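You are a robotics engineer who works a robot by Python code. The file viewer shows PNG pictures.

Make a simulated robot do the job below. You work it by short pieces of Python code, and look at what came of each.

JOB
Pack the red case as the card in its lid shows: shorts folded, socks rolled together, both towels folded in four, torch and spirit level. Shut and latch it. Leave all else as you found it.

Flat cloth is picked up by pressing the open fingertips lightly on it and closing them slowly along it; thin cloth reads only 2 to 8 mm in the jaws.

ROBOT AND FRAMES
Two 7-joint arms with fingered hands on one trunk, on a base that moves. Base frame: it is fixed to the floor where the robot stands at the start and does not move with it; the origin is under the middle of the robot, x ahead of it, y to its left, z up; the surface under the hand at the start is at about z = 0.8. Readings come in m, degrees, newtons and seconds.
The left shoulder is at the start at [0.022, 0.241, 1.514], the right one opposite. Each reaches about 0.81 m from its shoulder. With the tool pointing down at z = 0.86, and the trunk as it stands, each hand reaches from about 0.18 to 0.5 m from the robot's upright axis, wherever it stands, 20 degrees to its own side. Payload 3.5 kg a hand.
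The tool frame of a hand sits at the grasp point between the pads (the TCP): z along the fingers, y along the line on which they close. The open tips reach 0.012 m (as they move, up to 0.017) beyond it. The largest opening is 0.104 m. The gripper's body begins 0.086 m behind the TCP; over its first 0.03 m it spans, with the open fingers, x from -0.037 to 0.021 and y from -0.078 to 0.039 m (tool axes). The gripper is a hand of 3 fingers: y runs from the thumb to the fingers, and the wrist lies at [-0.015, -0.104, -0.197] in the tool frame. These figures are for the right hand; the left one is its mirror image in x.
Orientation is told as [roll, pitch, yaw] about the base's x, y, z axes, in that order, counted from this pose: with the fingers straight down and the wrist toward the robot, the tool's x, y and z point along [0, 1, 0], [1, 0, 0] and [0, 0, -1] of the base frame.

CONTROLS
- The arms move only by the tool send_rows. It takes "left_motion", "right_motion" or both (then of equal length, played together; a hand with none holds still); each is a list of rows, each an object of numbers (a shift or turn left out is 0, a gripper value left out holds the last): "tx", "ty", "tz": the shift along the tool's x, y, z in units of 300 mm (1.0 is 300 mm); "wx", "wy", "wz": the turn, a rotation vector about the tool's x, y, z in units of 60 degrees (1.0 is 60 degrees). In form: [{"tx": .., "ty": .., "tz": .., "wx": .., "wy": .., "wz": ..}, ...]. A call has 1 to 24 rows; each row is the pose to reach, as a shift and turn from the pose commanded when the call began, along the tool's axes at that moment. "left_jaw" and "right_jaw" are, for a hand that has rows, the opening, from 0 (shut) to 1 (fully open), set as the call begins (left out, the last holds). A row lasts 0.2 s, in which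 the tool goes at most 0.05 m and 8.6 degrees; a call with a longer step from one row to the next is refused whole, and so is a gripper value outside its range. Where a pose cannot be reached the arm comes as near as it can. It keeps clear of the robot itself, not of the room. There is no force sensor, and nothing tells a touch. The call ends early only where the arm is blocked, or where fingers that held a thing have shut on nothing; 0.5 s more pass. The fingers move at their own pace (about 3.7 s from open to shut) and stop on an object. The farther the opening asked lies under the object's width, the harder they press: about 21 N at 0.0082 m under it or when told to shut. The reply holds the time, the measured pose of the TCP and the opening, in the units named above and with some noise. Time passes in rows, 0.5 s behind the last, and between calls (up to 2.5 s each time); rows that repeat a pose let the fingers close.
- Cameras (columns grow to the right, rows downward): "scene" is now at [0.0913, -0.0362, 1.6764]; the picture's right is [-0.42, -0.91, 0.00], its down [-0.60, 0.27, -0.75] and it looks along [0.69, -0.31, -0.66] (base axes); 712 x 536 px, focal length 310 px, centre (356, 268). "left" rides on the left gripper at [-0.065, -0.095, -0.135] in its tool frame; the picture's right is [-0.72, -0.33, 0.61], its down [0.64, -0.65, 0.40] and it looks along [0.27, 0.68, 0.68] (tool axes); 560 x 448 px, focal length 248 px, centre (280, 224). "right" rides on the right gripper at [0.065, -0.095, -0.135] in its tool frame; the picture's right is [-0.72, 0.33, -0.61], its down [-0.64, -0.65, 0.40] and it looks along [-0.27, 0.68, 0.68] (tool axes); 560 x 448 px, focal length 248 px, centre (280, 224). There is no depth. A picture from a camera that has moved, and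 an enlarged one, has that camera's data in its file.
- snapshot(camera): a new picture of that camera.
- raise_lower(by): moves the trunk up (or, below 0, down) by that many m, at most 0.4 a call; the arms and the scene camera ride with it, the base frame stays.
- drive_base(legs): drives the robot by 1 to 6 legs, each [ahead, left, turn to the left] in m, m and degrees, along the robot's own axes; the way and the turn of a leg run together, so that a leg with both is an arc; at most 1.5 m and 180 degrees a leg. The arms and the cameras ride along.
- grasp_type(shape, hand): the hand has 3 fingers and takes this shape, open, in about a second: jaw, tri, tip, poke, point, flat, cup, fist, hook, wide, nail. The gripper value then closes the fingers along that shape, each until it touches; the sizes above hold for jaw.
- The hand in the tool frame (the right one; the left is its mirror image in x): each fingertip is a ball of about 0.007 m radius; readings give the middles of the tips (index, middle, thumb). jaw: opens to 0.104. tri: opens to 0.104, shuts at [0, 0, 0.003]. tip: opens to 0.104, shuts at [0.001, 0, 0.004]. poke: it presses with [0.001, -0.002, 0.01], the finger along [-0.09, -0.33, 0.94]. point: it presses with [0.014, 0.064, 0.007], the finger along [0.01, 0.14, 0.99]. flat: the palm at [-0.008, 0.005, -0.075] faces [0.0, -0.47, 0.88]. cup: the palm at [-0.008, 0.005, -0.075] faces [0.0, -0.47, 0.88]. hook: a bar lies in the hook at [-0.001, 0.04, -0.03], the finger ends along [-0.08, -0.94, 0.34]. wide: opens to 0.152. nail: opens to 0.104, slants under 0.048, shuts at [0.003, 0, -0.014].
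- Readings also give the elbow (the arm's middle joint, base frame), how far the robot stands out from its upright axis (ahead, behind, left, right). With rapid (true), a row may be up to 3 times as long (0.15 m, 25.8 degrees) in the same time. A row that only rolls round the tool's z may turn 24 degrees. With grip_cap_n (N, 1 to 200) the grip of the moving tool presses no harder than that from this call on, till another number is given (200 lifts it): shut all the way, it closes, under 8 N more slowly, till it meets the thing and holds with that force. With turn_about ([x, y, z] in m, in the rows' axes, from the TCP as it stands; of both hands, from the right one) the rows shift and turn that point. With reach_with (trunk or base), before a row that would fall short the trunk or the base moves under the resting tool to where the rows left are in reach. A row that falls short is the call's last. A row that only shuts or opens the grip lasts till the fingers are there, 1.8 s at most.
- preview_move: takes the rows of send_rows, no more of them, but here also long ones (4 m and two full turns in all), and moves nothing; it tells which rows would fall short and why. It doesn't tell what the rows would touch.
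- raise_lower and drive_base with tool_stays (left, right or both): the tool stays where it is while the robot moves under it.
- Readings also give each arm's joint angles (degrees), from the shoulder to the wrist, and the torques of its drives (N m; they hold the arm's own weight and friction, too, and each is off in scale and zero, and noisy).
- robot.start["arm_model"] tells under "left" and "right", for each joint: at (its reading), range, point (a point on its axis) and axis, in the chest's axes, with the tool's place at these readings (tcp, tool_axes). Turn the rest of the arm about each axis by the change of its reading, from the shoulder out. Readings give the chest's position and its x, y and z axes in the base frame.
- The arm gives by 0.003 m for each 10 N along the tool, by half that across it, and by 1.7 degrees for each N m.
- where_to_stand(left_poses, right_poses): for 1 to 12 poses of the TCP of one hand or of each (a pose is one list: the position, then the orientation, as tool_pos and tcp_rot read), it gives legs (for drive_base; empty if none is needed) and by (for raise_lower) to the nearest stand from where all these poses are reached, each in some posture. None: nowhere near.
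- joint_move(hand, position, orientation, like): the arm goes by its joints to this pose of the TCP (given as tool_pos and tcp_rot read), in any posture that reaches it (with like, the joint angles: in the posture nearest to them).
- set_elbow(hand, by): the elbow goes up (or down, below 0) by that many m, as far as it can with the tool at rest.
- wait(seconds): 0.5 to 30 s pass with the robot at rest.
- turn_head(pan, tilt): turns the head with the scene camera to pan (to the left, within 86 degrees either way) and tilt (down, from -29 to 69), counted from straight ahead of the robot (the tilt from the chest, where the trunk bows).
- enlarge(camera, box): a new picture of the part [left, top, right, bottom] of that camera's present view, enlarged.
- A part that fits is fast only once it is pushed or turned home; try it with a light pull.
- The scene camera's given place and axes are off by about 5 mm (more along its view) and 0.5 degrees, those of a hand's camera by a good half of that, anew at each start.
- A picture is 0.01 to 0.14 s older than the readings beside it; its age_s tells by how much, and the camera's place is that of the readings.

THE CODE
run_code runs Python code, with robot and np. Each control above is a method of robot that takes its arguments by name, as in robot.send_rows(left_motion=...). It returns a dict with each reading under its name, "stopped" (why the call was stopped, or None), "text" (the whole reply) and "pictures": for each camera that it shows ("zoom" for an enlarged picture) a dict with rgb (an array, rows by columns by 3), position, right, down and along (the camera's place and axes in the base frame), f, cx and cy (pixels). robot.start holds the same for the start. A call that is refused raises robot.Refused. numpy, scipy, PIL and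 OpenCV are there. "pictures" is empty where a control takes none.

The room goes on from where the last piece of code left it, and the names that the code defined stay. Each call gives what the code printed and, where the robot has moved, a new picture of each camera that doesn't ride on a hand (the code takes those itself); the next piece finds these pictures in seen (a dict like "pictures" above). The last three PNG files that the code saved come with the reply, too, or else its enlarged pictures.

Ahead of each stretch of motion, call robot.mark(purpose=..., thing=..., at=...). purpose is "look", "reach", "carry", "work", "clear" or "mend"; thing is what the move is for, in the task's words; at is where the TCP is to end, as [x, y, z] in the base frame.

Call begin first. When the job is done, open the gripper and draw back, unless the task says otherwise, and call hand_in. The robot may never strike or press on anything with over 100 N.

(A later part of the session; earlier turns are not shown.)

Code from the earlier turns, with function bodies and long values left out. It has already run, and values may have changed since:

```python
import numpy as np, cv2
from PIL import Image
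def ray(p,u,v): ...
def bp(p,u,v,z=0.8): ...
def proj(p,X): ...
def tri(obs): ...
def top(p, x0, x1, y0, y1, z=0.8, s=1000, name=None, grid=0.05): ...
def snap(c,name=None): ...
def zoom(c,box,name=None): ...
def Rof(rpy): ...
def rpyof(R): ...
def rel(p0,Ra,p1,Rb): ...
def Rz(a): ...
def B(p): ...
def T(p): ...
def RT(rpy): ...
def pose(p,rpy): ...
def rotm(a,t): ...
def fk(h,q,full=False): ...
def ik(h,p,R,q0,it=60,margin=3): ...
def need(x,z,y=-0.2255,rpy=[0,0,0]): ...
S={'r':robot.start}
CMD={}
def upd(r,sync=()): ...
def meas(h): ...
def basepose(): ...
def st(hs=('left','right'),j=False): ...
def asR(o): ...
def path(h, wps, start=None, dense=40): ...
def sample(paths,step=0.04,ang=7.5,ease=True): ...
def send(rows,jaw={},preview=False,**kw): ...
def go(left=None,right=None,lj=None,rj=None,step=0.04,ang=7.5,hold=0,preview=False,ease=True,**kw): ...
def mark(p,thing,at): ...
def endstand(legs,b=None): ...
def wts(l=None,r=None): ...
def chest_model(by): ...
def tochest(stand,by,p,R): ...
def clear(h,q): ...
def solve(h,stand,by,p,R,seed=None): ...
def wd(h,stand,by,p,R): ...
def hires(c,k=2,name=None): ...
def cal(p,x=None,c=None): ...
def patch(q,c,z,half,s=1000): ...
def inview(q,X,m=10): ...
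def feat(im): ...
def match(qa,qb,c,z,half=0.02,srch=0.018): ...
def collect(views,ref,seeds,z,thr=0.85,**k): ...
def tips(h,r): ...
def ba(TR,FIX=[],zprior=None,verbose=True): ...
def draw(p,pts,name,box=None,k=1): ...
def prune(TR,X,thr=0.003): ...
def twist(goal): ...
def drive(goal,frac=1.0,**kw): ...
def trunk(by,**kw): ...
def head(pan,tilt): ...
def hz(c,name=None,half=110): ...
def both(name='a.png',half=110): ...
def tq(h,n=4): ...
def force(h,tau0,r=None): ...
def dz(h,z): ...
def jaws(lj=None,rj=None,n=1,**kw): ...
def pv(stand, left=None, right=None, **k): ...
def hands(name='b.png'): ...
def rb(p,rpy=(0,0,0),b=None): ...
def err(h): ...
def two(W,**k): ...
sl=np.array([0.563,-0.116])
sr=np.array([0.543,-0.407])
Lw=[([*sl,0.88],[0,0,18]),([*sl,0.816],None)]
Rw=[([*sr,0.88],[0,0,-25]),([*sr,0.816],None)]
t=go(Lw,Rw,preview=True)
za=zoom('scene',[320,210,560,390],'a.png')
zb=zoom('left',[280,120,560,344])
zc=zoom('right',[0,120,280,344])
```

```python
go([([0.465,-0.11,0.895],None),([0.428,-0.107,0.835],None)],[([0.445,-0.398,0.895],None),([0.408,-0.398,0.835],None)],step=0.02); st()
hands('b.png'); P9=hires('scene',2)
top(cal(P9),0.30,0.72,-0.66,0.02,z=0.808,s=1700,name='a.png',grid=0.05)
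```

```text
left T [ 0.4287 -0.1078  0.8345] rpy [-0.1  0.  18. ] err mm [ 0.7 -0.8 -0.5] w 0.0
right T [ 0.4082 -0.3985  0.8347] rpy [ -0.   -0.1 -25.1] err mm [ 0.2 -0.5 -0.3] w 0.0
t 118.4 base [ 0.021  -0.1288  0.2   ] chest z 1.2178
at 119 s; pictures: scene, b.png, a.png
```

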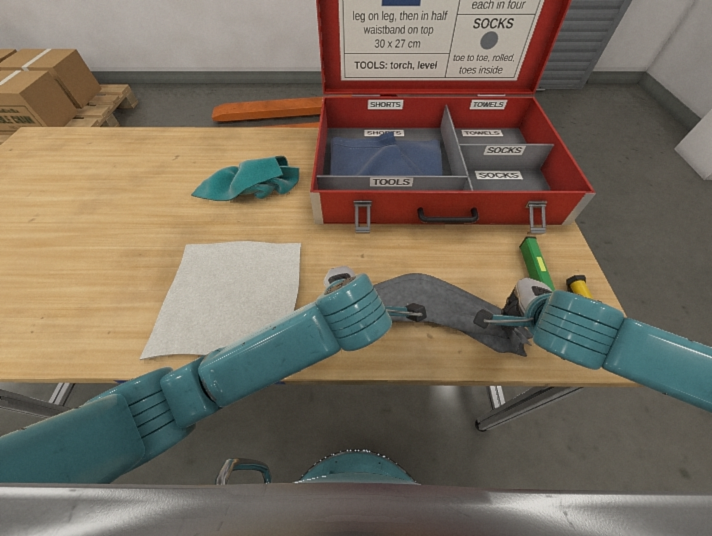

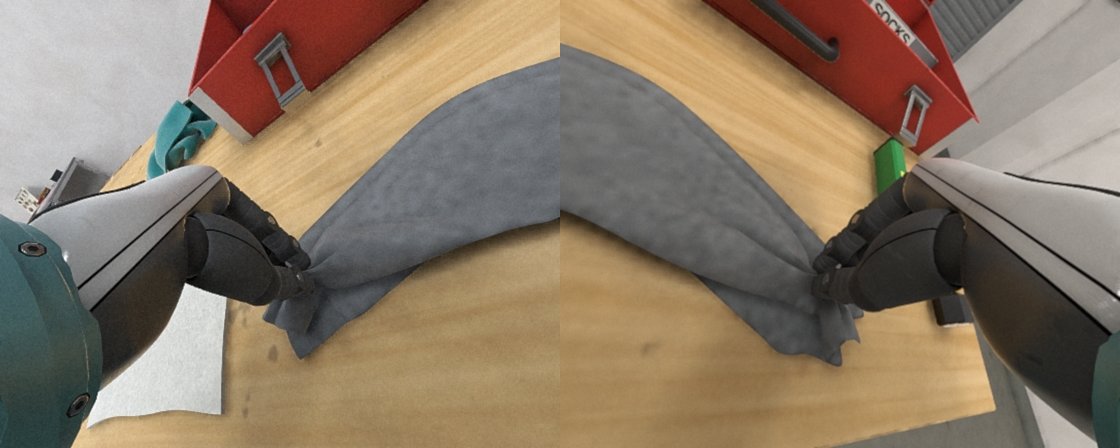

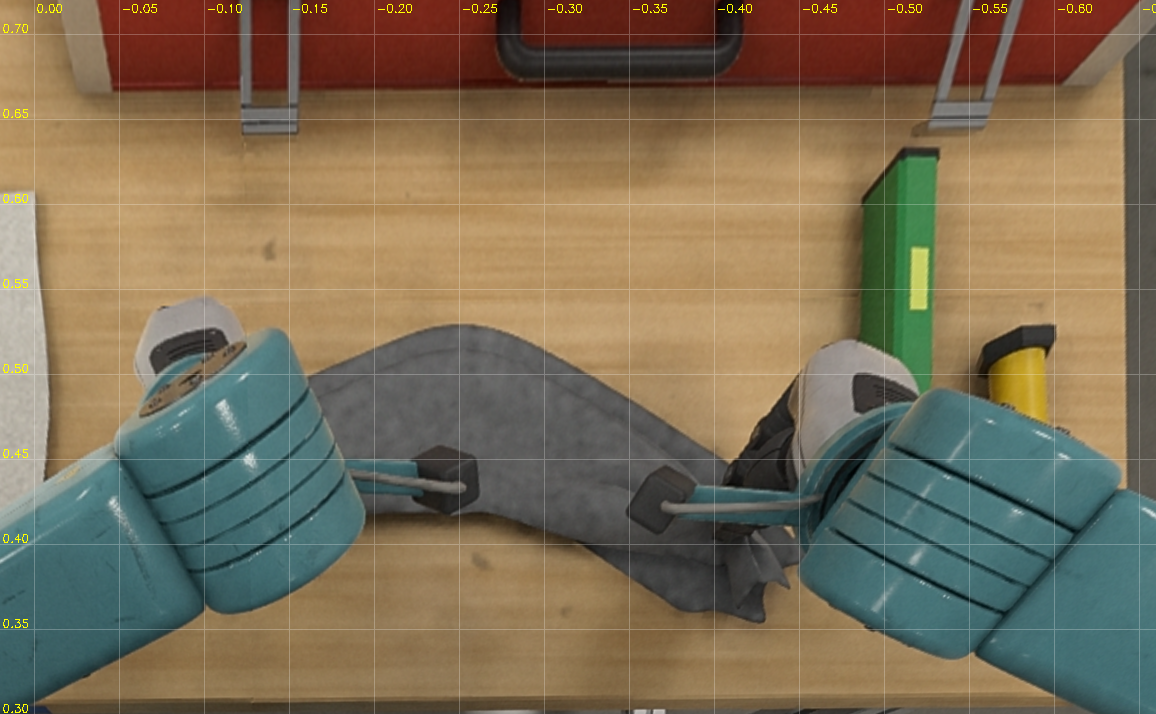

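```python
go([([0.431,-0.106,0.8165],None)],[([0.410,-0.399,0.8165],None)],step=0.02)
mark('clear','socks',[0.43,0.0,0.93])
jaws(0.04,0.04); st(); both('c.png',130)
go([([0.431,-0.106,0.86],None),([0.42,0.08,0.93],[0,0,-20])],[([0.410,-0.399,0.86],None),([0.36,-0.47,0.90],[0,-10,30])]); st()
hands('b.png'); P9=hires('scene',2)
top(cal(P9),0.30,0.72,-0.66,0.02,z=0.808,s=1700,name='a.png',grid=0.05)
```

```text
left T [ 0.4318 -0.1067  0.8162] rpy [-0.1  0.  18. ] err mm [ 0.8 -0.7 -0.3] w 0.0443
right T [ 0.41   -0.3993  0.8162] rpy [ -0.   -0.1 -25.1] err mm [ 0.  -0.3 -0.3] w 0.0407
t 120.6 base [ 0.021  -0.1288  0.2   ] chest z 1.2178
left T [0.4207 0.0794 0.9305] rpy [  0.1   0.  -20.1] err mm [ 0.7 -0.6  0.5] w 0.0397
right T [ 0.3599 -0.4711  0.8991] rpy [-0.1 -9.9 30.2] err mm [-0.1 -1.1 -0.9] w 0.0403
t 123.4 base [ 0.021  -0.1288  0.2   ] chest z 1.2177
at 123 s; pictures: scene, c.png, b.png, a.png
```

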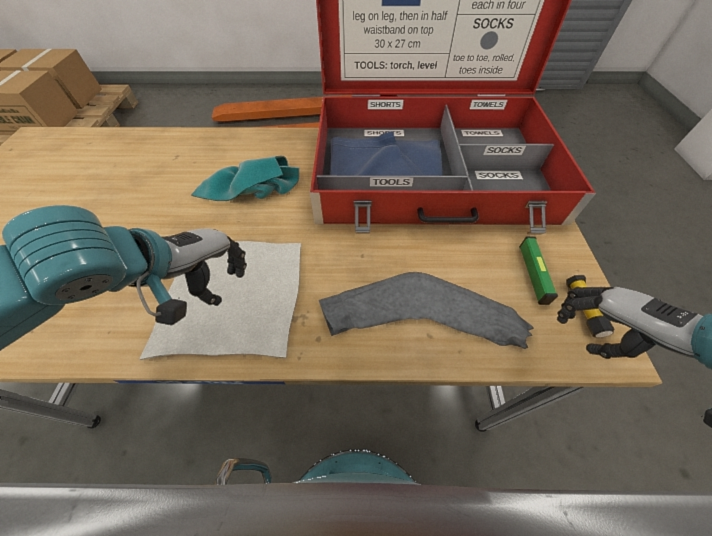

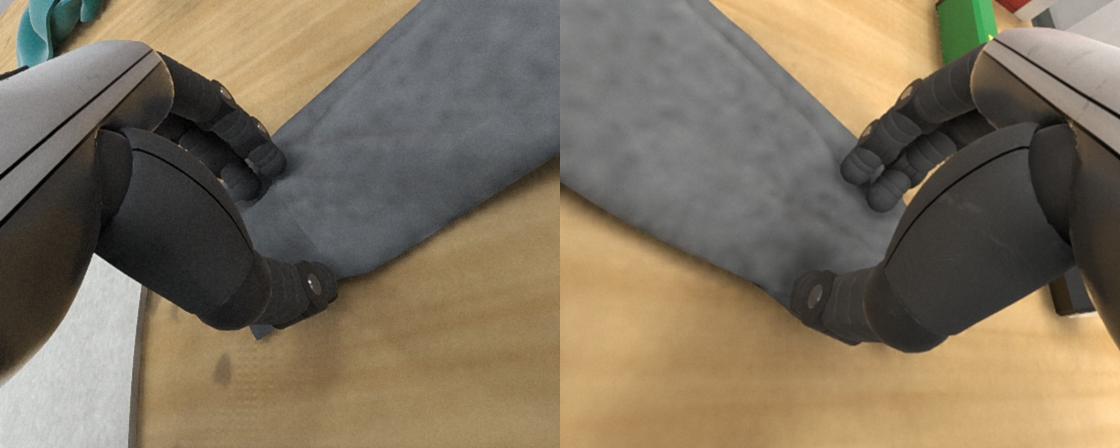

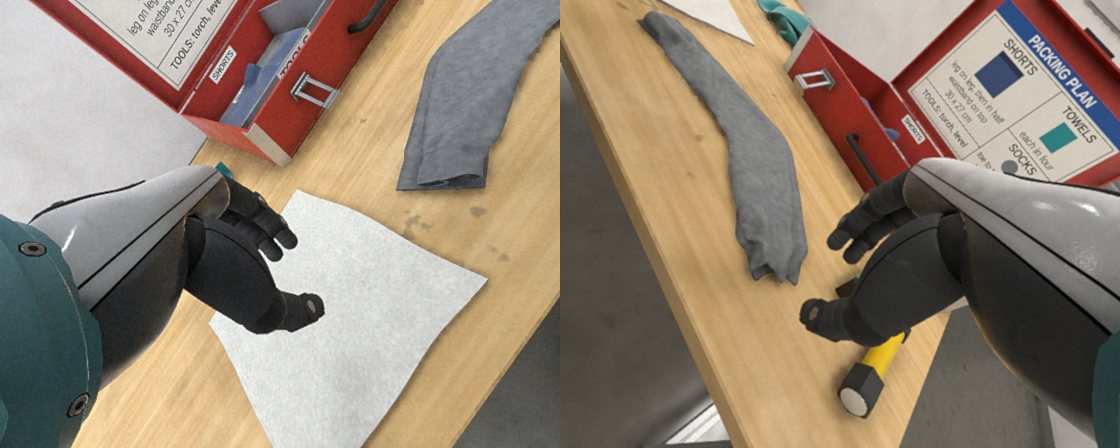

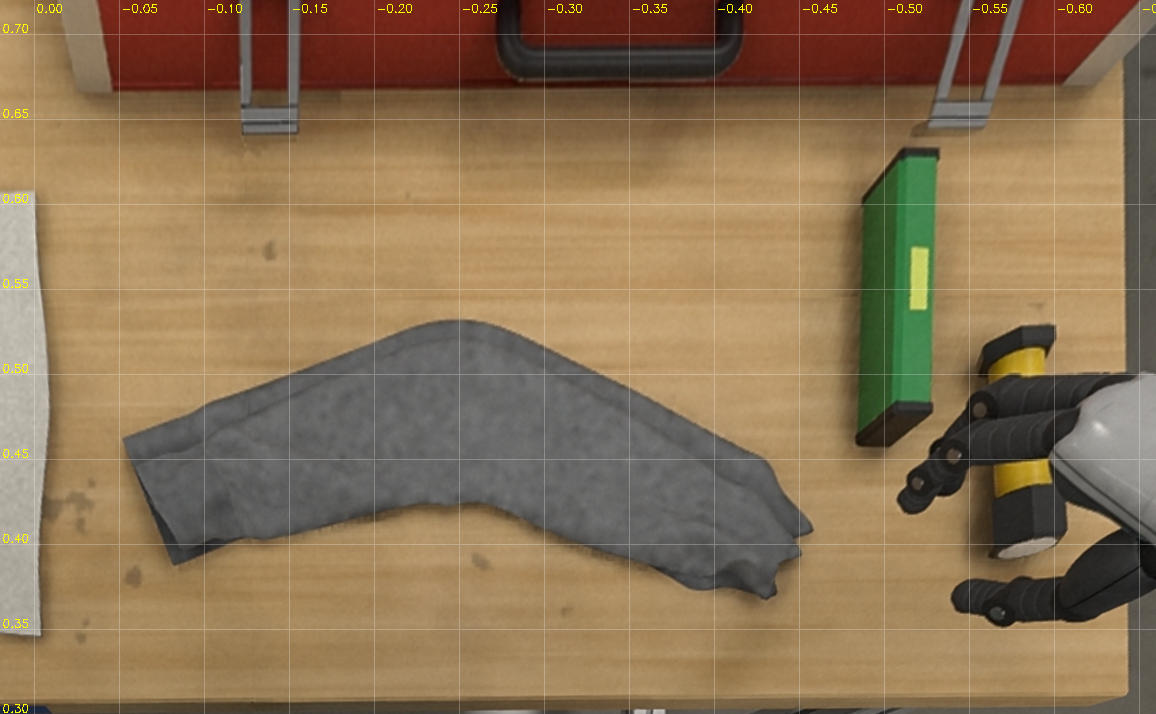

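```python
hd=66; sd=np.array([np.cos(np.radians(hd)),np.sin(np.radians(hd))])
toe=np.array([0.398,-0.443]); c=toe+sd*0.056
mark('reach','socks',[*c,0.813])
Rw=[([*c,0.86],[0,0,hd]),([*c,0.8165],None)]
t=go(None,Rw+[([*c,0.83],[0,-50,hd])],preview=True); print(t)
if t.startswith('every'):
    go(None,Rw,rj=0.08); st(['right'])
    go(None,dz('right',0.8122)); print(err('right')); hz('right','a.png',150)
    mark('work','socks',[*c,0.83])
    jaws(None,0,n=3,grip_cap_n=10); st(['right']); print(S['r']['right_fingertips']); hz('right','b.png',150)
    za=zoom('scene',[420,250,600,385],'c.png')
```

```text
every row is in reach
right T [ 0.421  -0.392   0.8161] rpy [ 0.1 -0.1 66. ] err mm [ 0.2 -0.2 -0.4] w 0.0796
t 125.4 base [ 0.021  -0.1288  0.2   ] chest z 1.2178
[0.6 0.5 1.9]
right T [ 0.4219 -0.3912  0.8152] rpy [-0.1 -0.3 65.9] err mm [1.2 0.6 3. ] w 0.0004
t 130.2 base [ 0.021  -0.1288  0.2   ] chest z 1.2156
[[0.0054, 0.0072, 0.0033], [-0.01, 0.0077, 0.0037], [-0.001, -0.014, 0.0039]]
at 130 s; pictures: scene, a.png, b.png, c.png
```

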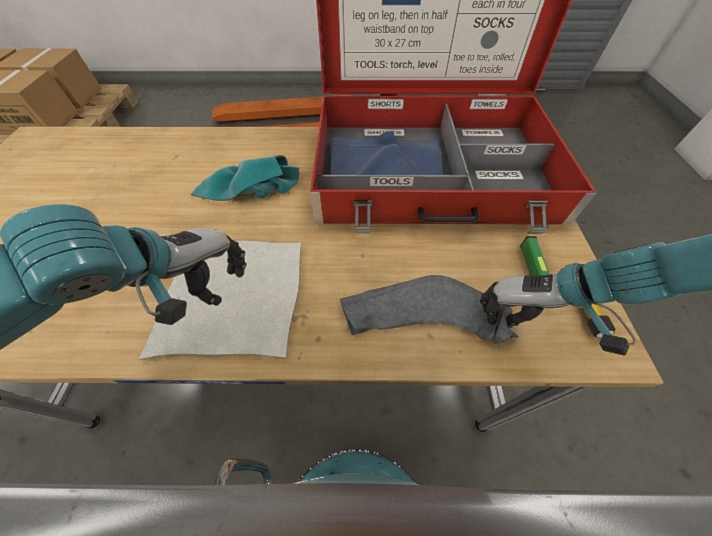

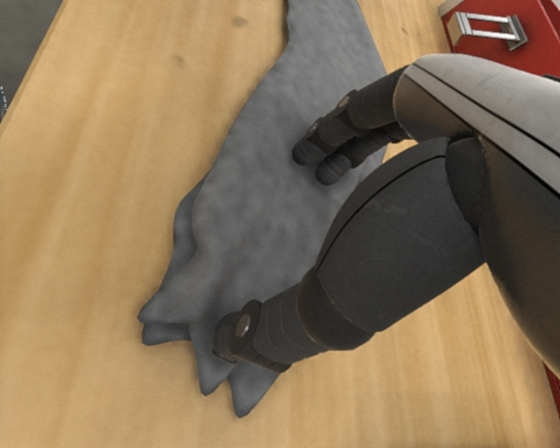

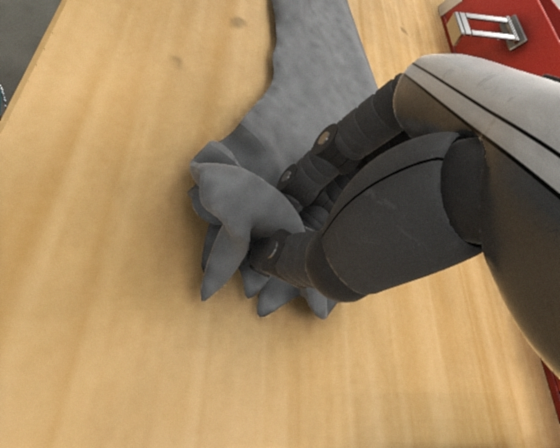

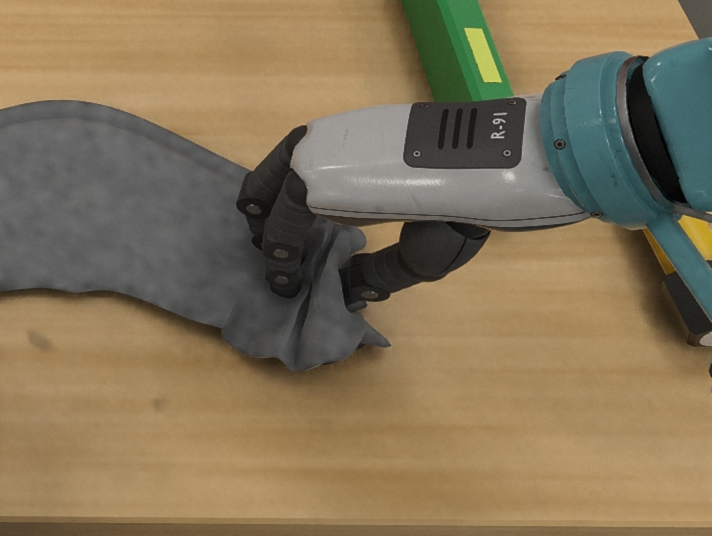

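```python
def at(s,z,pt,c0=None,h=None):
    h=hd if h is None else h; d=np.array([np.cos(np.radians(h)),np.sin(np.radians(h))]); p=(c if c0 is None else np.asarray(c0))+d*s
    return ([p[0],p[1],z],[0,pt,h])
Rw=[at(0.01,0.845,-20),at(0.005,0.848,-50),at(-0.015,0.832,-50),at(-0.035,0.828,-50)]
t=go(None,Rw,preview=True); print(t)
if t.startswith('every'):
    go(None,Rw,step=0.02); st(['right']); hz('right','b.png',150); za=zoom('scene',[420,250,600,385],'c.png')
```

```text
right hand would fall short: row 5, 6, 7, 8, 9 (row 5: joint 1 at its end (1 is at the shoulder); short by 0.001 m and 8.0 degrees; another posture of the arm reaches the last pose; with reach_with the robot looks for a place from which the rows are in reach)
at 132 s; pictures: scene
```

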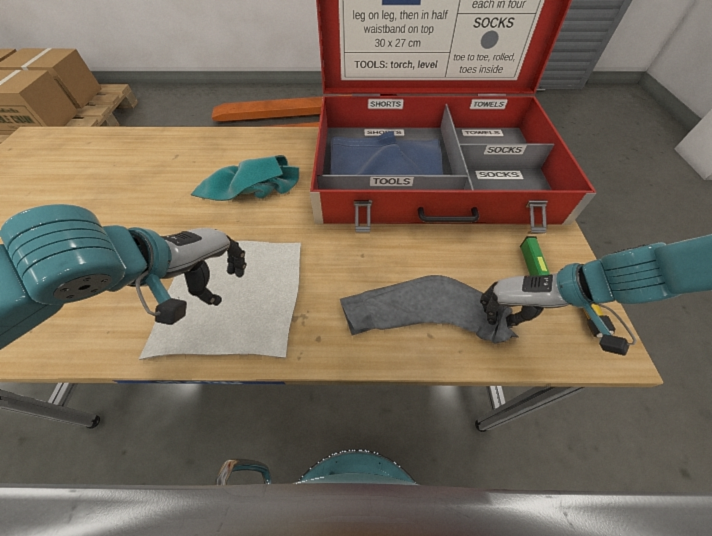

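```python
st(['right'],j=True)
print(solve('right',basepose(),-0.298,Rw[-1][0],Rw[-1][1]))
stroke=[at(0.01,0.845,-20),at(0.005,0.848,-50),at(-0.035,0.828,-50),at(-0.05,0.88,-30),at(0,0.87,40),at(0,0.83,40),at(-0.02,0.85,0),at(-0.035,0.828,-50)]
for s in [basepose(),(0.02,-0.2,0),(0.02,-0.25,0),(0.02,-0.3,15),(0.02,-0.25,15),(0.05,-0.3,25),(-0.03,-0.2,0),(0.02,-0.2,20)]:
    print(s,pv(s,None,stroke)[:200])
```

```text
right T [ 0.4219 -0.3912  0.8152] rpy [-0.1 -0.3 65.9] err mm [1.2 0.6 3. ] w 0.0004
   q [-65.1, 130.0, 18.5, 108.0, 26.7, 8.3, 46.6] tq [9.47, 2.48, 1.48, 0.3, 0.01, -0.24, -0.04] elbow [ 0.2852 -0.5952  1.249 ]
t 130.2 base [ 0.021  -0.1288  0.2   ] chest z 1.2156
(array([  6.7043,  16.6037,  31.7692,  75.4799, 100.1431, -99.6855,
       -96.0442]), np.float64(0.4938419243941889))
[ 0.021  -0.1288  0.2   ] right hand would fall short: row 4, 5, 6, 7, 14, 15, 16, 22, 23, 24 (row 4: joint 1 at its end (1 is at the shoulder); short by 0.002 m and 9.0 degrees; another posture of the arm reaches the last pos
(0.02, -0.2, 0) right hand would fall short: row 3, 4, 5, 6, 7, 14, 15, 16, 22, 23, 24 (row 3: joint 1, 2 at its end (1 is at the shoulder); short by 0.013 m and 5.0 degrees; another posture of the arm reaches the la
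(0.02, -0.25, 0) right hand would fall short: row 3, 4, 5, 6, 7, 8, 12, 13, 14, 15, 16, 17, 18, 19, 21, 22, 23, 24 (row 3: joint 1, 2 at its end (1 is at the shoulder); short by 0.034 m and 5.0 degrees; another postur
(0.02, -0.3, 15) right hand would fall short: row 3, 4, 5, 6, 7, 8, 13, 14, 15, 16, 17, 18, 21, 22, 23, 24 (row 3: joint 1, 2 at its end (1 is at the shoulder); short by 0.004 m and 1.0 degrees; another posture of the
(0.02, -0.25, 15) right hand would fall short: row 5, 6, 7, 13, 14, 15, 16, 17, 22, 23, 24 (row 5: joint 1 at its end (1 is at the shoulder); short by 0.003 m and 17.0 degrees; another posture of the arm reaches the la
(0.05, -0.3, 25) right hand would fall short: row 4, 5, 6, 7, 8, 11, 12, 13, 14, 15, 16, 17, 18 (row 4: joint 1 at its end (1 is at the shoulder); short by 0.013 m and 8.0 degrees; another posture of the arm reaches t
(-0.03, -0.2, 0) right hand would fall short: row 3, 4, 5, 6, 7, 14, 15, 16, 17, 20, 21, 22, 23, 24 (row 3: joint 1, 2 at its end (1 is at the shoulder); short by 0.03 m and 9.0 degrees; another posture of the arm rea
(0.02, -0.2, 20) every row is in reach
at 132 s; pictures: scene
```

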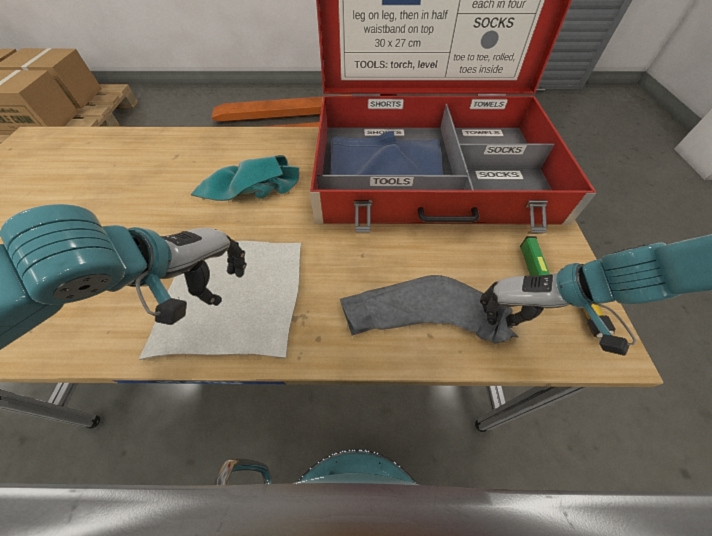

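```python
r=robot.set_elbow(hand='right',by=-0.15); upd(r); print(r['text'][:200] if r['stopped'] else ''); st(['right'],j=True); print([(k,r[k]) for k in r if 'elbow' in k])
print(go(None,stroke,preview=True))
```

```text
right T [ 0.4219 -0.3912  0.8152] rpy [-0.1 -0.3 65.9] err mm [1.2 0.6 3. ] w 0.0004
   q [-65.1, 129.9, 18.5, 108.1, 26.7, 8.2, 46.6] tq [9.19, 2.41, 1.58, 0.22, 0.0, -0.19, -0.05] elbow [ 0.2852 -0.5952  1.249 ]
t 132.7 base [ 0.021  -0.1288  0.2   ] chest z 1.2156
[('left_elbow', [0.1, 0.38, 1.054]), ('right_elbow', [0.4, -0.525, 1.249])]
right hand would fall short: row 4, 5, 6, 7, 14, 15, 16, 22, 23, 24 (row 4: joint 1 at its end (1 is at the shoulder); short by 0.002 m and 9.0 degrees; another posture of the arm reaches the last pose; with reach_with the robot looks for a place from which the rows are in reach)
at 133 s; pictures: scene
```

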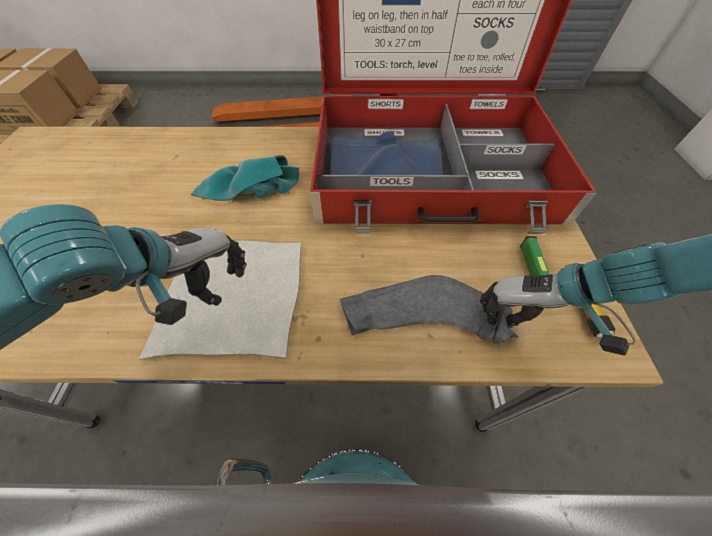

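```python
go(None,[at(0.008,0.84,-12)],step=0.02); st(['right'],j=True)
drive((0.02,-0.2,22),tool_stays='right'); st(['right'],j=True)
print(go(None,stroke,preview=True))
head(-42,56)
```

```text
right T [ 0.4247 -0.385   0.8401] rpy [  0.2 -12.   65.8] err mm [ 0.7 -0.5  0.1] w 0.0
   q [-66.5, 121.1, 21.8, 107.3, 29.5, 17.6, 38.1] tq [11.59, 2.62, 5.27, 0.56, 0.12, 0.46, 0.08] elbow [ 0.2511 -0.6218  1.238 ]
t 133.6 base [ 0.021  -0.1288  0.2   ] chest z 1.2185
cut short leg 1
left T [0.3462 0.1307 0.9298] rpy [ 0.   0.  -4.1] err mm [0. 0. 0.] w 0.0397
right T [ 0.4262 -0.3814  0.8398] rpy [  0.  -12.   66.4] err mm [0. 0. 0.] w 0.0
t 136.4 base [ 0.0204 -0.1821 16.    ] chest z 1.2184
cut short leg 1
right T [ 0.4262 -0.3814  0.8398] rpy [  0.  -12.   66.4] err mm [0. 0. 0.] w 0.0
   q [-40.8, 97.5, -3.9, 120.5, 24.4, 6.1, 34.7] tq [5.26, 9.19, 5.29, 2.12, 0.16, 0.46, 0.02] elbow [ 0.2722 -0.6681  1.22  ]
t 136.4 base [ 0.0204 -0.1821 16.    ] chest z 1.2184
every row is in reach
at 138 s; pictures: scene
```

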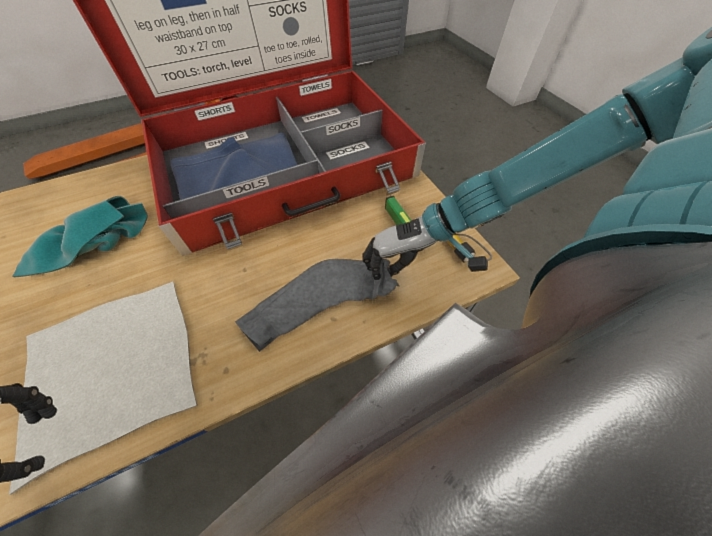

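```python
Rw=[at(0.005,0.848,-50),at(-0.015,0.832,-50),at(-0.035,0.828,-50)]
t=go(None,Rw,preview=True); print(t)
if t.startswith('every'):
    go(None,Rw,step=0.02); st(['right'],j=True); hz('right','b.png',150); za=zoom('scene',[330,215,470,320],'c.png')
```

```text
every row is in reach
right T [ 0.4066 -0.4245  0.8281] rpy [ -0.2 -49.7  66.2] err mm [ 0.  -0.7  0.1] w 0.0
   q [-23.9, 72.8, -27.5, 89.0, 20.3, 61.1, 22.2] tq [1.2, 12.7, 4.33, 2.16, 0.4, 0.68, 0.07] elbow [ 0.1941 -0.6754  1.116 ]
t 140.2 base [ 0.0203 -0.1822 16.    ] chest z 1.2185
at 140 s; pictures: scene, b.png, c.png
```

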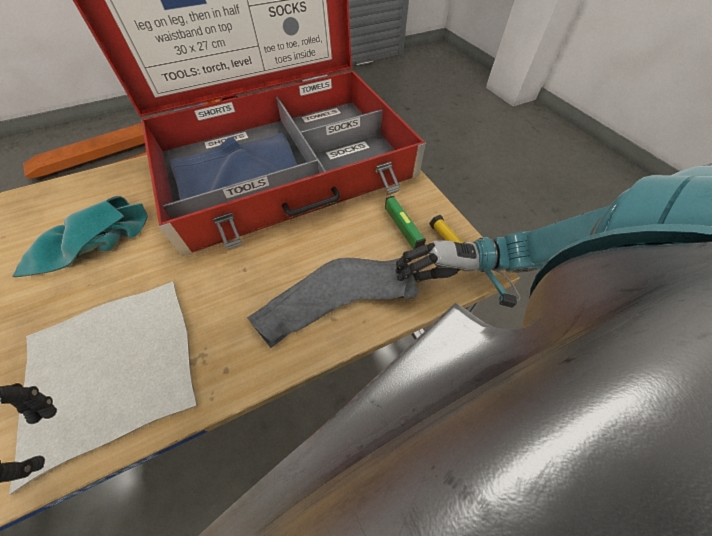

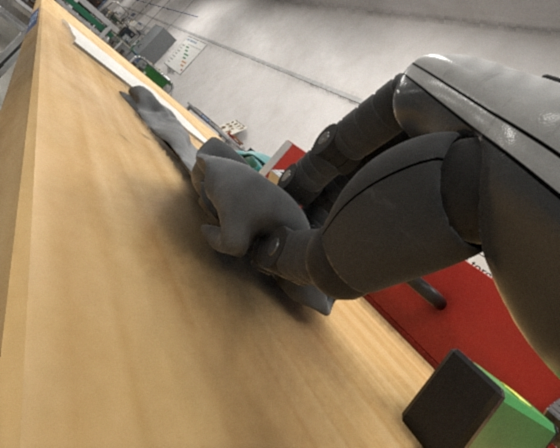

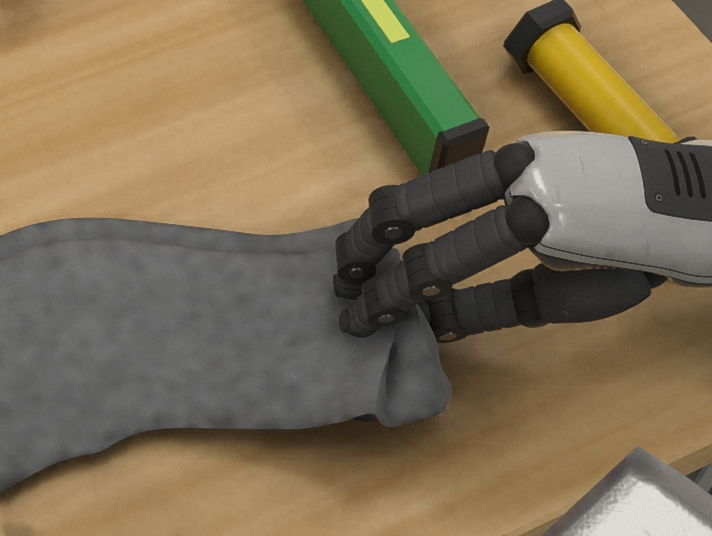

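```python
go(None,[at(-0.033,0.834,-50)],rj=0.02,hold=3); st(['right']); hz('right','a.png',150)
go(None,[at(-0.075,0.842,-50),at(-0.06,0.885,-25)],step=0.025); st(['right'],j=True)
hz('right','b.png',170); za=zoom('scene',[330,215,470,320],'c.png')
```

```text
right T [ 0.4071 -0.4217  0.8336] rpy [ -0.3 -49.8  66.2] err mm [-0.2  0.3 -0.4] w 0.021
t 141.6 base [ 0.0203 -0.1822 16.    ] chest z 1.2185
right T [ 0.3959 -0.4467  0.8848] rpy [  0.2 -25.   66. ] err mm [-0.4 -0.  -0.2] w 0.0164
   q [-34.4, 118.6, -39.7, 116.7, 63.3, 55.0, -2.8] tq [6.0, 9.72, 1.15, 0.38, -0.01, 0.59, 0.08] elbow [ 0.317  -0.6294  1.298 ]
t 143.5 base [ 0.0203 -0.1822 16.    ] chest z 1.2185
at 144 s; pictures: scene, a.png, b.png, c.png
```

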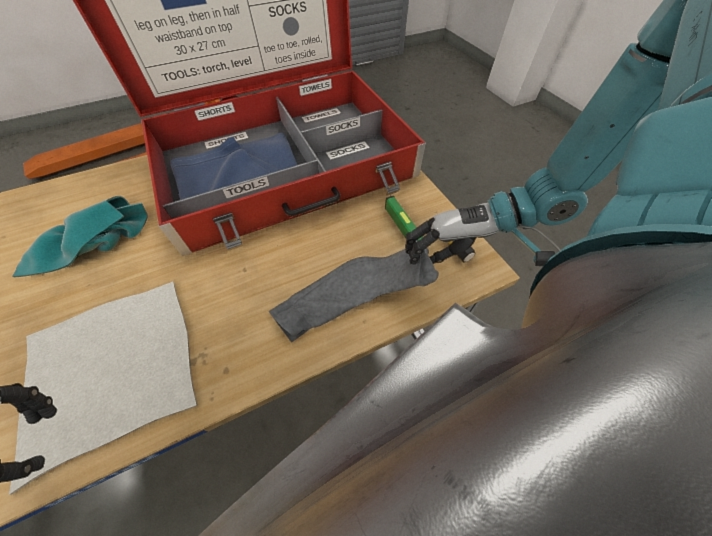

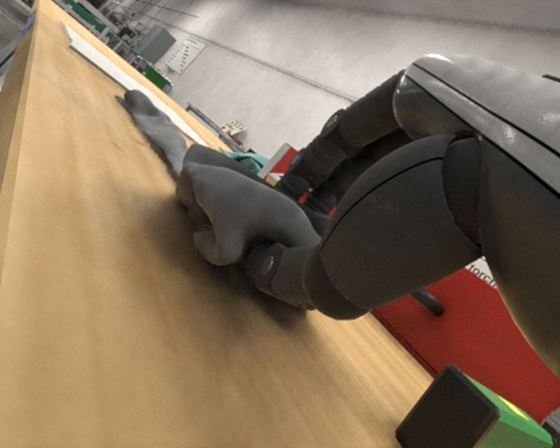

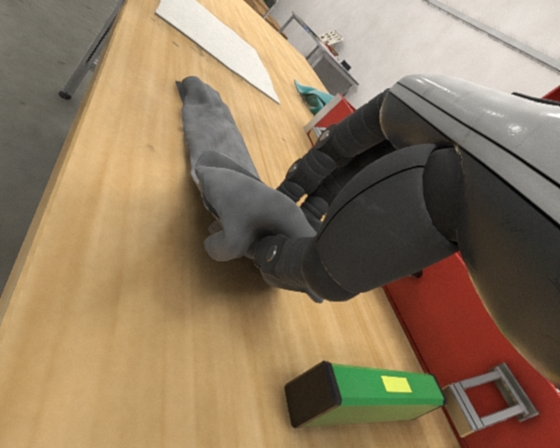

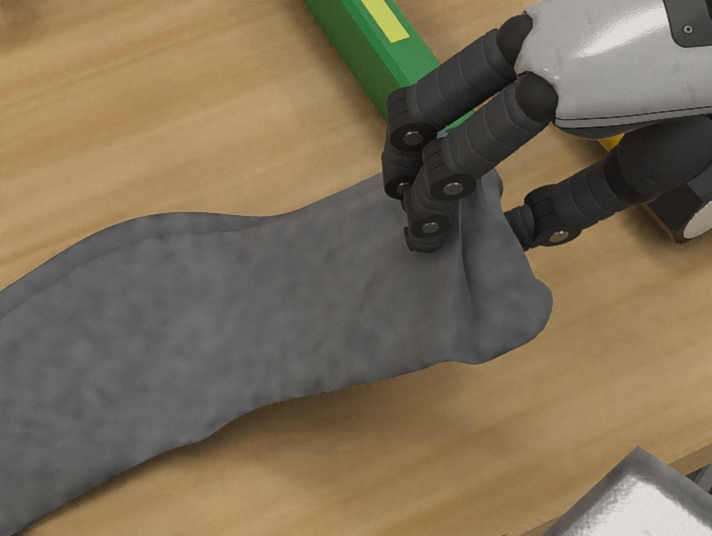

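```python
mark('mend','socks',[0.385,-0.47,0.835])
hd=62; c=np.array([0.388,-0.462])
go(None,[at(0.0,0.85,-48),at(-0.008,0.834,-48)],step=0.02); st(['right'])
def opening(w0,w1,pt,h=None,keep='thumb',extra=0):
    # rows that keep one digit in place while the jaw goes from w0 to w1 (0.028 m/s)
    p,R=CMD['right']; n=max(1,int(np.ceil(abs(w1-w0)/0.028/0.2))); sg=1 if keep=='thumb' else -1
    rows=[(p+R[:,1]*sg*(w1-w0)/2*(i+1)/n,R) for i in range(n)]; rows+=[rows[-1]]*extra
    return send({'right':rows},{'right':w1})
opening(0.02,0.055,-48); st(['right']); hz('right','a.png',170)
p=CMD['right'][0]; d=np.array([np.cos(np.radians(hd)),np.sin(np.radians(hd)),0])
go(None,[(p-0.035*d+[0,0,0.003],None),(p-0.045*d+[0,0,0.045],[0,-30,hd])],step=0.02); st(['right'],j=True)
hz('right','b.png',170); za=zoom('scene',[340,215,480,320],'c.png')
```

```text
right T [ 0.3842 -0.4696  0.8343] rpy [ -0.2 -48.   62.2] err mm [-0.1 -0.5  0.3] w 0.0164
t 145.3 base [ 0.0203 -0.1821 16.    ] chest z 1.2175
right T [ 0.3894 -0.459   0.8473] rpy [ -0.3 -47.9  62.2] err mm [-0.3 -0.3  0.3] w 0.054
t 146.9 base [ 0.0203 -0.1822 16.    ] chest z 1.2175
right T [ 0.368  -0.4991  0.8924] rpy [  0.1 -30.1  62. ] err mm [-0.6 -0.6  0.4] w 0.054
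   q [-42.2, 118.9, -48.7, 110.8, 64.9, 75.9, -6.8] tq [5.73, 9.56, -1.16, 0.59, 0.04, 0.69, -0.01] elbow [ 0.3244 -0.6278  1.285 ]
t 148.9 base [ 0.0203 -0.1822 16.    ] chest z 1.2184
at 149 s; pictures: scene, a.png, b.png, c.png
```

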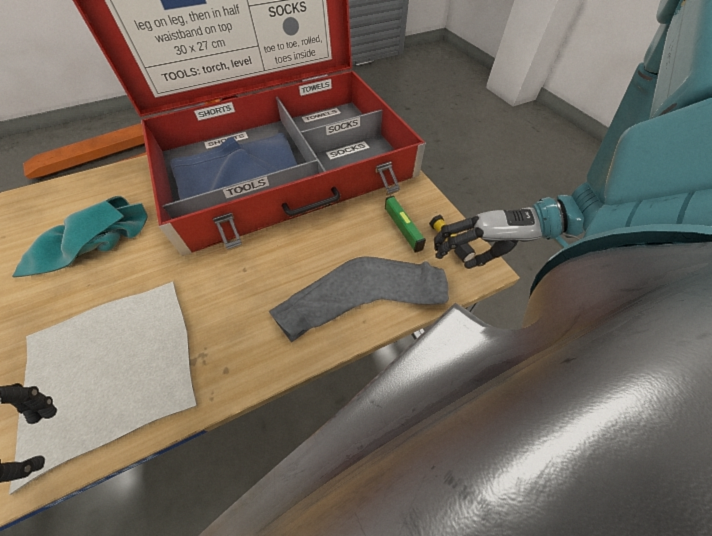

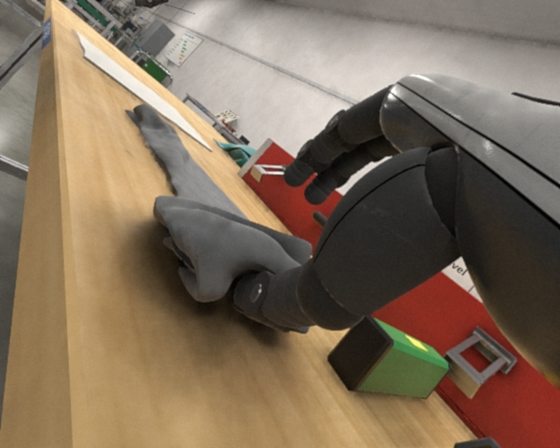

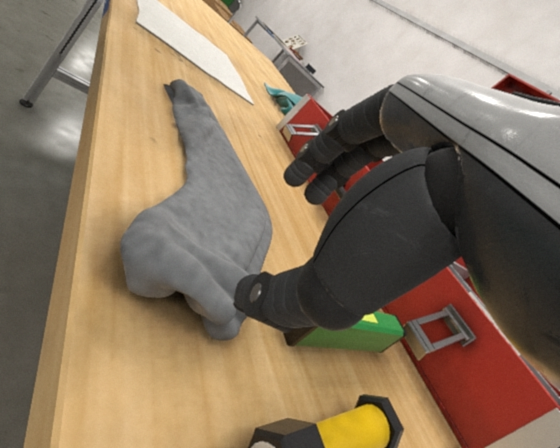

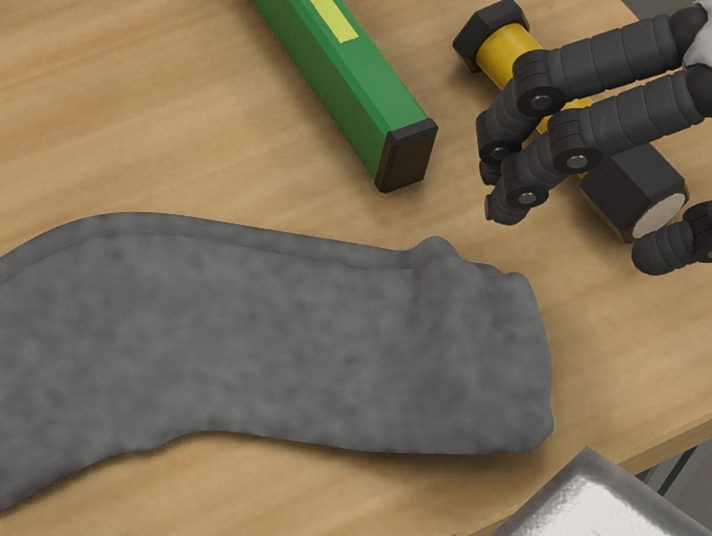

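```python
def sockview(name='a.png',z=0.815,box=(250,200,490,380)):
    p=zoom('scene',box); p['cam']='scene'
    top(cal(p),0.30,0.60,-0.58,-0.10,z=z,s=2200,name=name,grid=0.05); return p
za=sockview()
zr_=hz('right','b.png',170)
print(tri([(cal(za),*proj(cal(za),[0.345,-0.47,0.815])),(cal(zr_),135,260)]))
```

```text
(array([ 0.3414, -0.4689,  0.8146]), [array([1.5, 5.3]), array([6.9, 0.4])])
at 149 s; pictures: a.png, b.png
```

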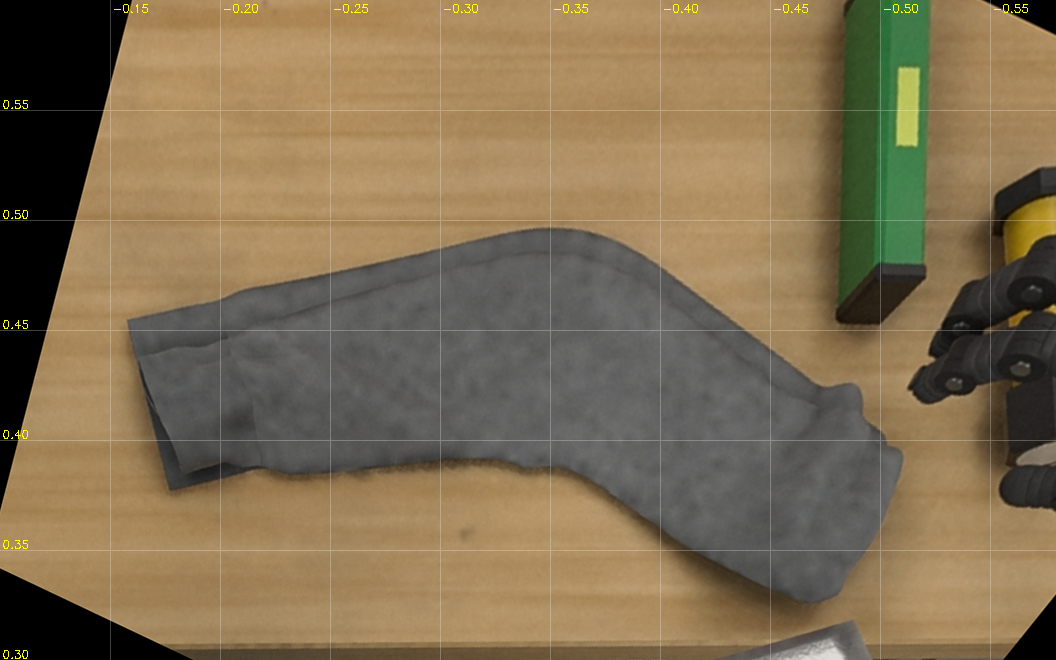

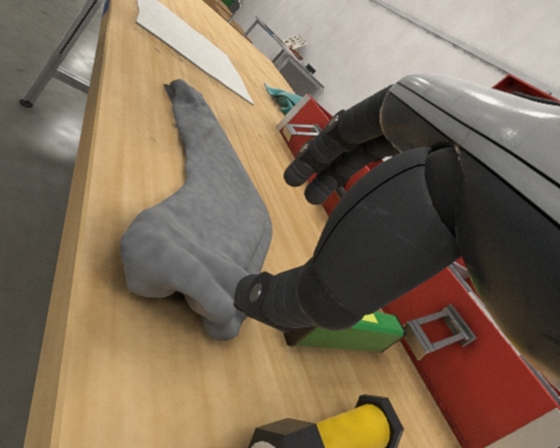

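```python
hd=62; c=np.array([0.362,-0.494])+0.063*np.array([np.cos(np.radians(hd)),np.sin(np.radians(hd))])
Rw=[at(-0.01,0.885,-8),at(0,0.85,0),at(0,0.817,0)]
rest=[at(0.005,0.845,-20),at(0.0,0.848,-50),at(-0.02,0.834,-50)]
t=go(None,Rw+rest,preview=True); print(t)
if t.startswith('every'):
    mark('work','socks',[*c,0.83])
    go(None,Rw[:2],rj=0.094); go(None,Rw[2:]); st(['right'],j=True)
    go(None,dz('right',0.813)); print(err('right')); hz('right','a.png',170)
    jaws(None,0.008,n=3,grip_cap_n=10); st(['right']); print(S['r']['right_fingertips']); hz('right','b.png',170)
    za=zoom('scene',[340,215,480,320],'c.png')
```

```text
every row is in reach
right T [ 0.3913 -0.4389  0.8171] rpy [ 0.1  0.  61.9] err mm [-0.2 -0.5  0.1] w 0.0966
   q [-49.1, 125.7, -20.7, 123.4, 100.1, 28.9, -25.4] tq [8.69, 7.03, 1.02, 1.44, -0.05, 0.4, 0.02] elbow [ 0.3613 -0.5926  1.289 ]
t 151.2 base [ 0.0204 -0.1822 16.    ] chest z 1.2189
[ 0.4 -0.   2.3]
right T [ 0.3923 -0.4382  0.8149] rpy [ 0.  -0.2 61.9] err mm [0.7 0.2 1.9] w 0.0683
t 153.0 base [ 0.0203 -0.1821 16.    ] chest z 1.2189
[[0.0065, 0.0417, 0.0053], [-0.0104, 0.0432, 0.0038], [-0.0004, -0.0346, 0.0042]]
at 153 s; pictures: scene, a.png, b.png, c.png
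```

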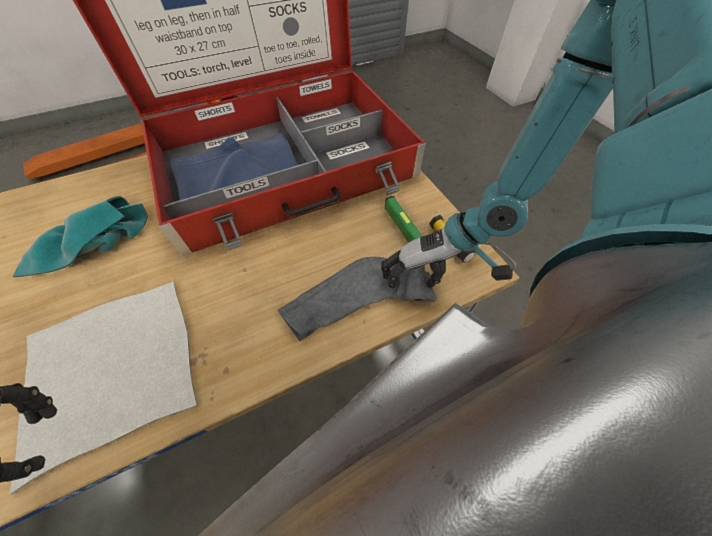

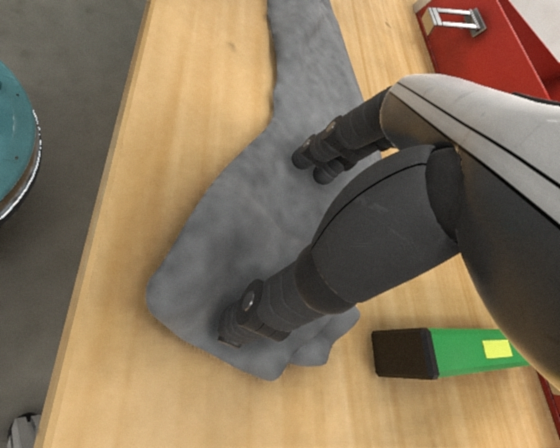

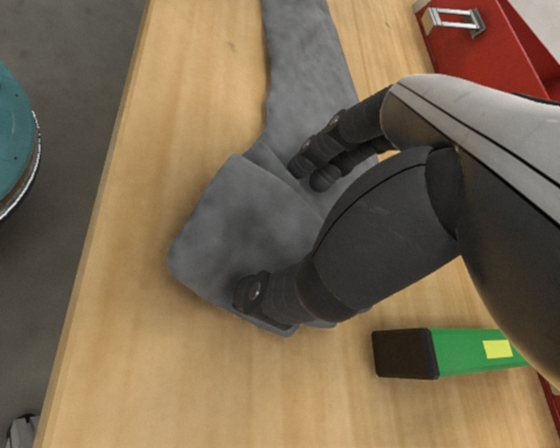

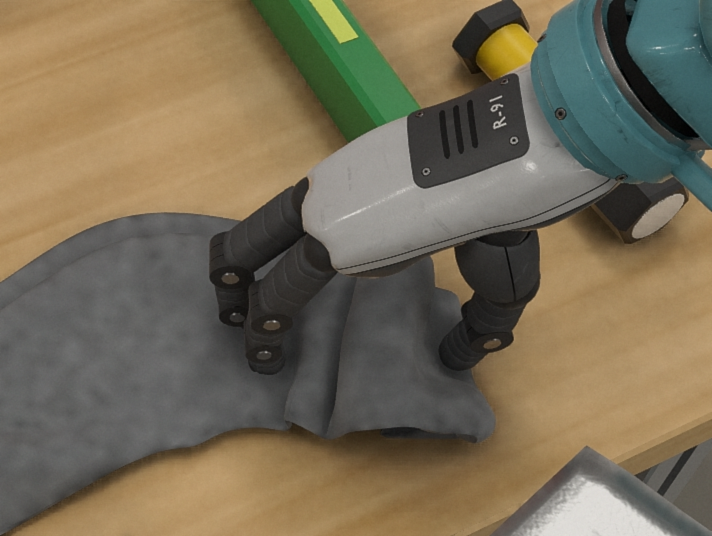

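```python
jaws(None,0.008,n=3); st(['right']); print(S['r']['right_fingertips']); hz('right','b.png',170)
za=zoom('scene',[340,215,480,320],'c.png')
```

```text
right T [ 0.3917 -0.4384  0.8142] rpy [ 0.  -0.2 61.9] err mm [ 0.2 -0.1  1.2] w 0.0147
t 156.0 base [ 0.0203 -0.1822 16.    ] chest z 1.2189
[[0.0063, 0.0137, 0.0023], [-0.0107, 0.0131, 0.0031], [0.0, -0.0105, 0.0021]]
at 156 s; pictures: scene, b.png, c.png
```

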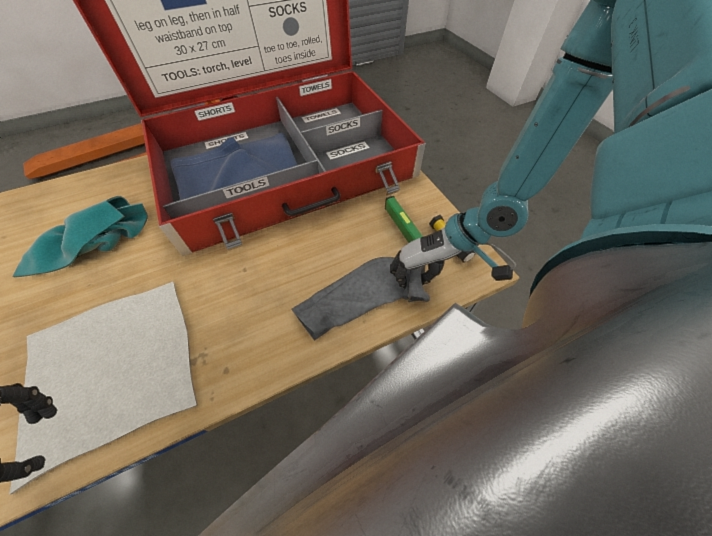

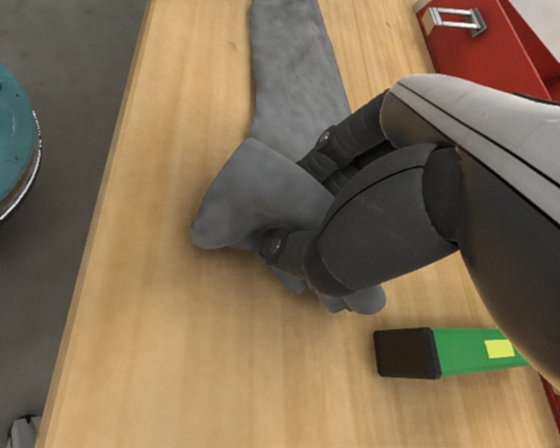

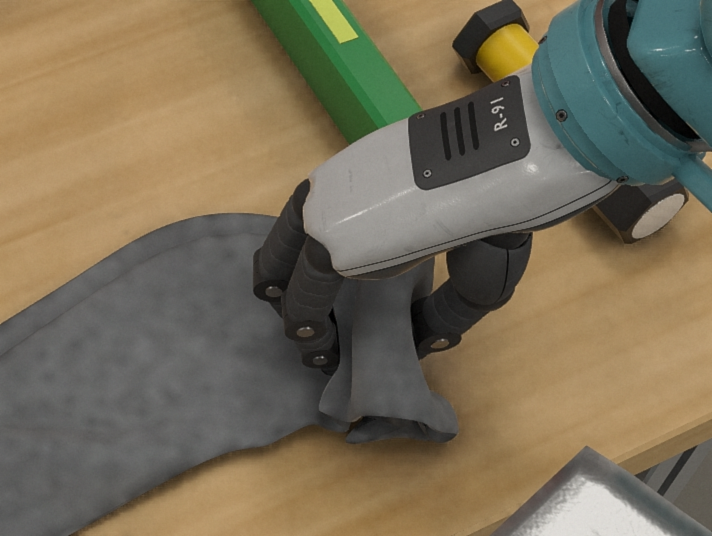

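```python
rest=[at(0.012,0.845,-20),at(0.008,0.848,-52),at(-0.018,0.833,-50)]
t=go(None,rest,preview=True); print(t)
if t.startswith('every'):
    go(None,rest,step=0.02); st(['right']); hz('right','a.png',170)
    opening(0.012,0.055,-50)
    p=CMD['right'][0]; d=np.array([np.cos(np.radians(hd)),np.sin(np.radians(hd)),0])
    go(None,[(p-0.035*d+[0,0,0.003],None),(p-0.045*d+[0,0,0.045],[0,-30,hd])],step=0.02); st(['right'],j=True)
    hz('right','b.png',170); za=sockview('c.png')
```

```text
every row is in reach
right T [ 0.3829 -0.4544  0.833 ] rpy [  0. -50.  62.] err mm [-0.2 -0.1  0. ] w 0.0145
t 158.5 base [ 0.0203 -0.1821 16.    ] chest z 1.2181
right T [ 0.368  -0.4825  0.8944] rpy [ -0.2 -29.7  61.9] err mm [-0.5 -0.8 -0.1] w 0.055
   q [-44.3, 121.2, -46.8, 114.6, 68.2, 75.2, -9.9] tq [4.97, 8.31, -0.43, 0.29, -0.12, 0.67, 0.09] elbow [ 0.3343 -0.6197  1.288 ]
t 162.3 base [ 0.0203 -0.1822 16.    ] chest z 1.2187
at 162 s; pictures: scene, a.png, b.png, c.png
```

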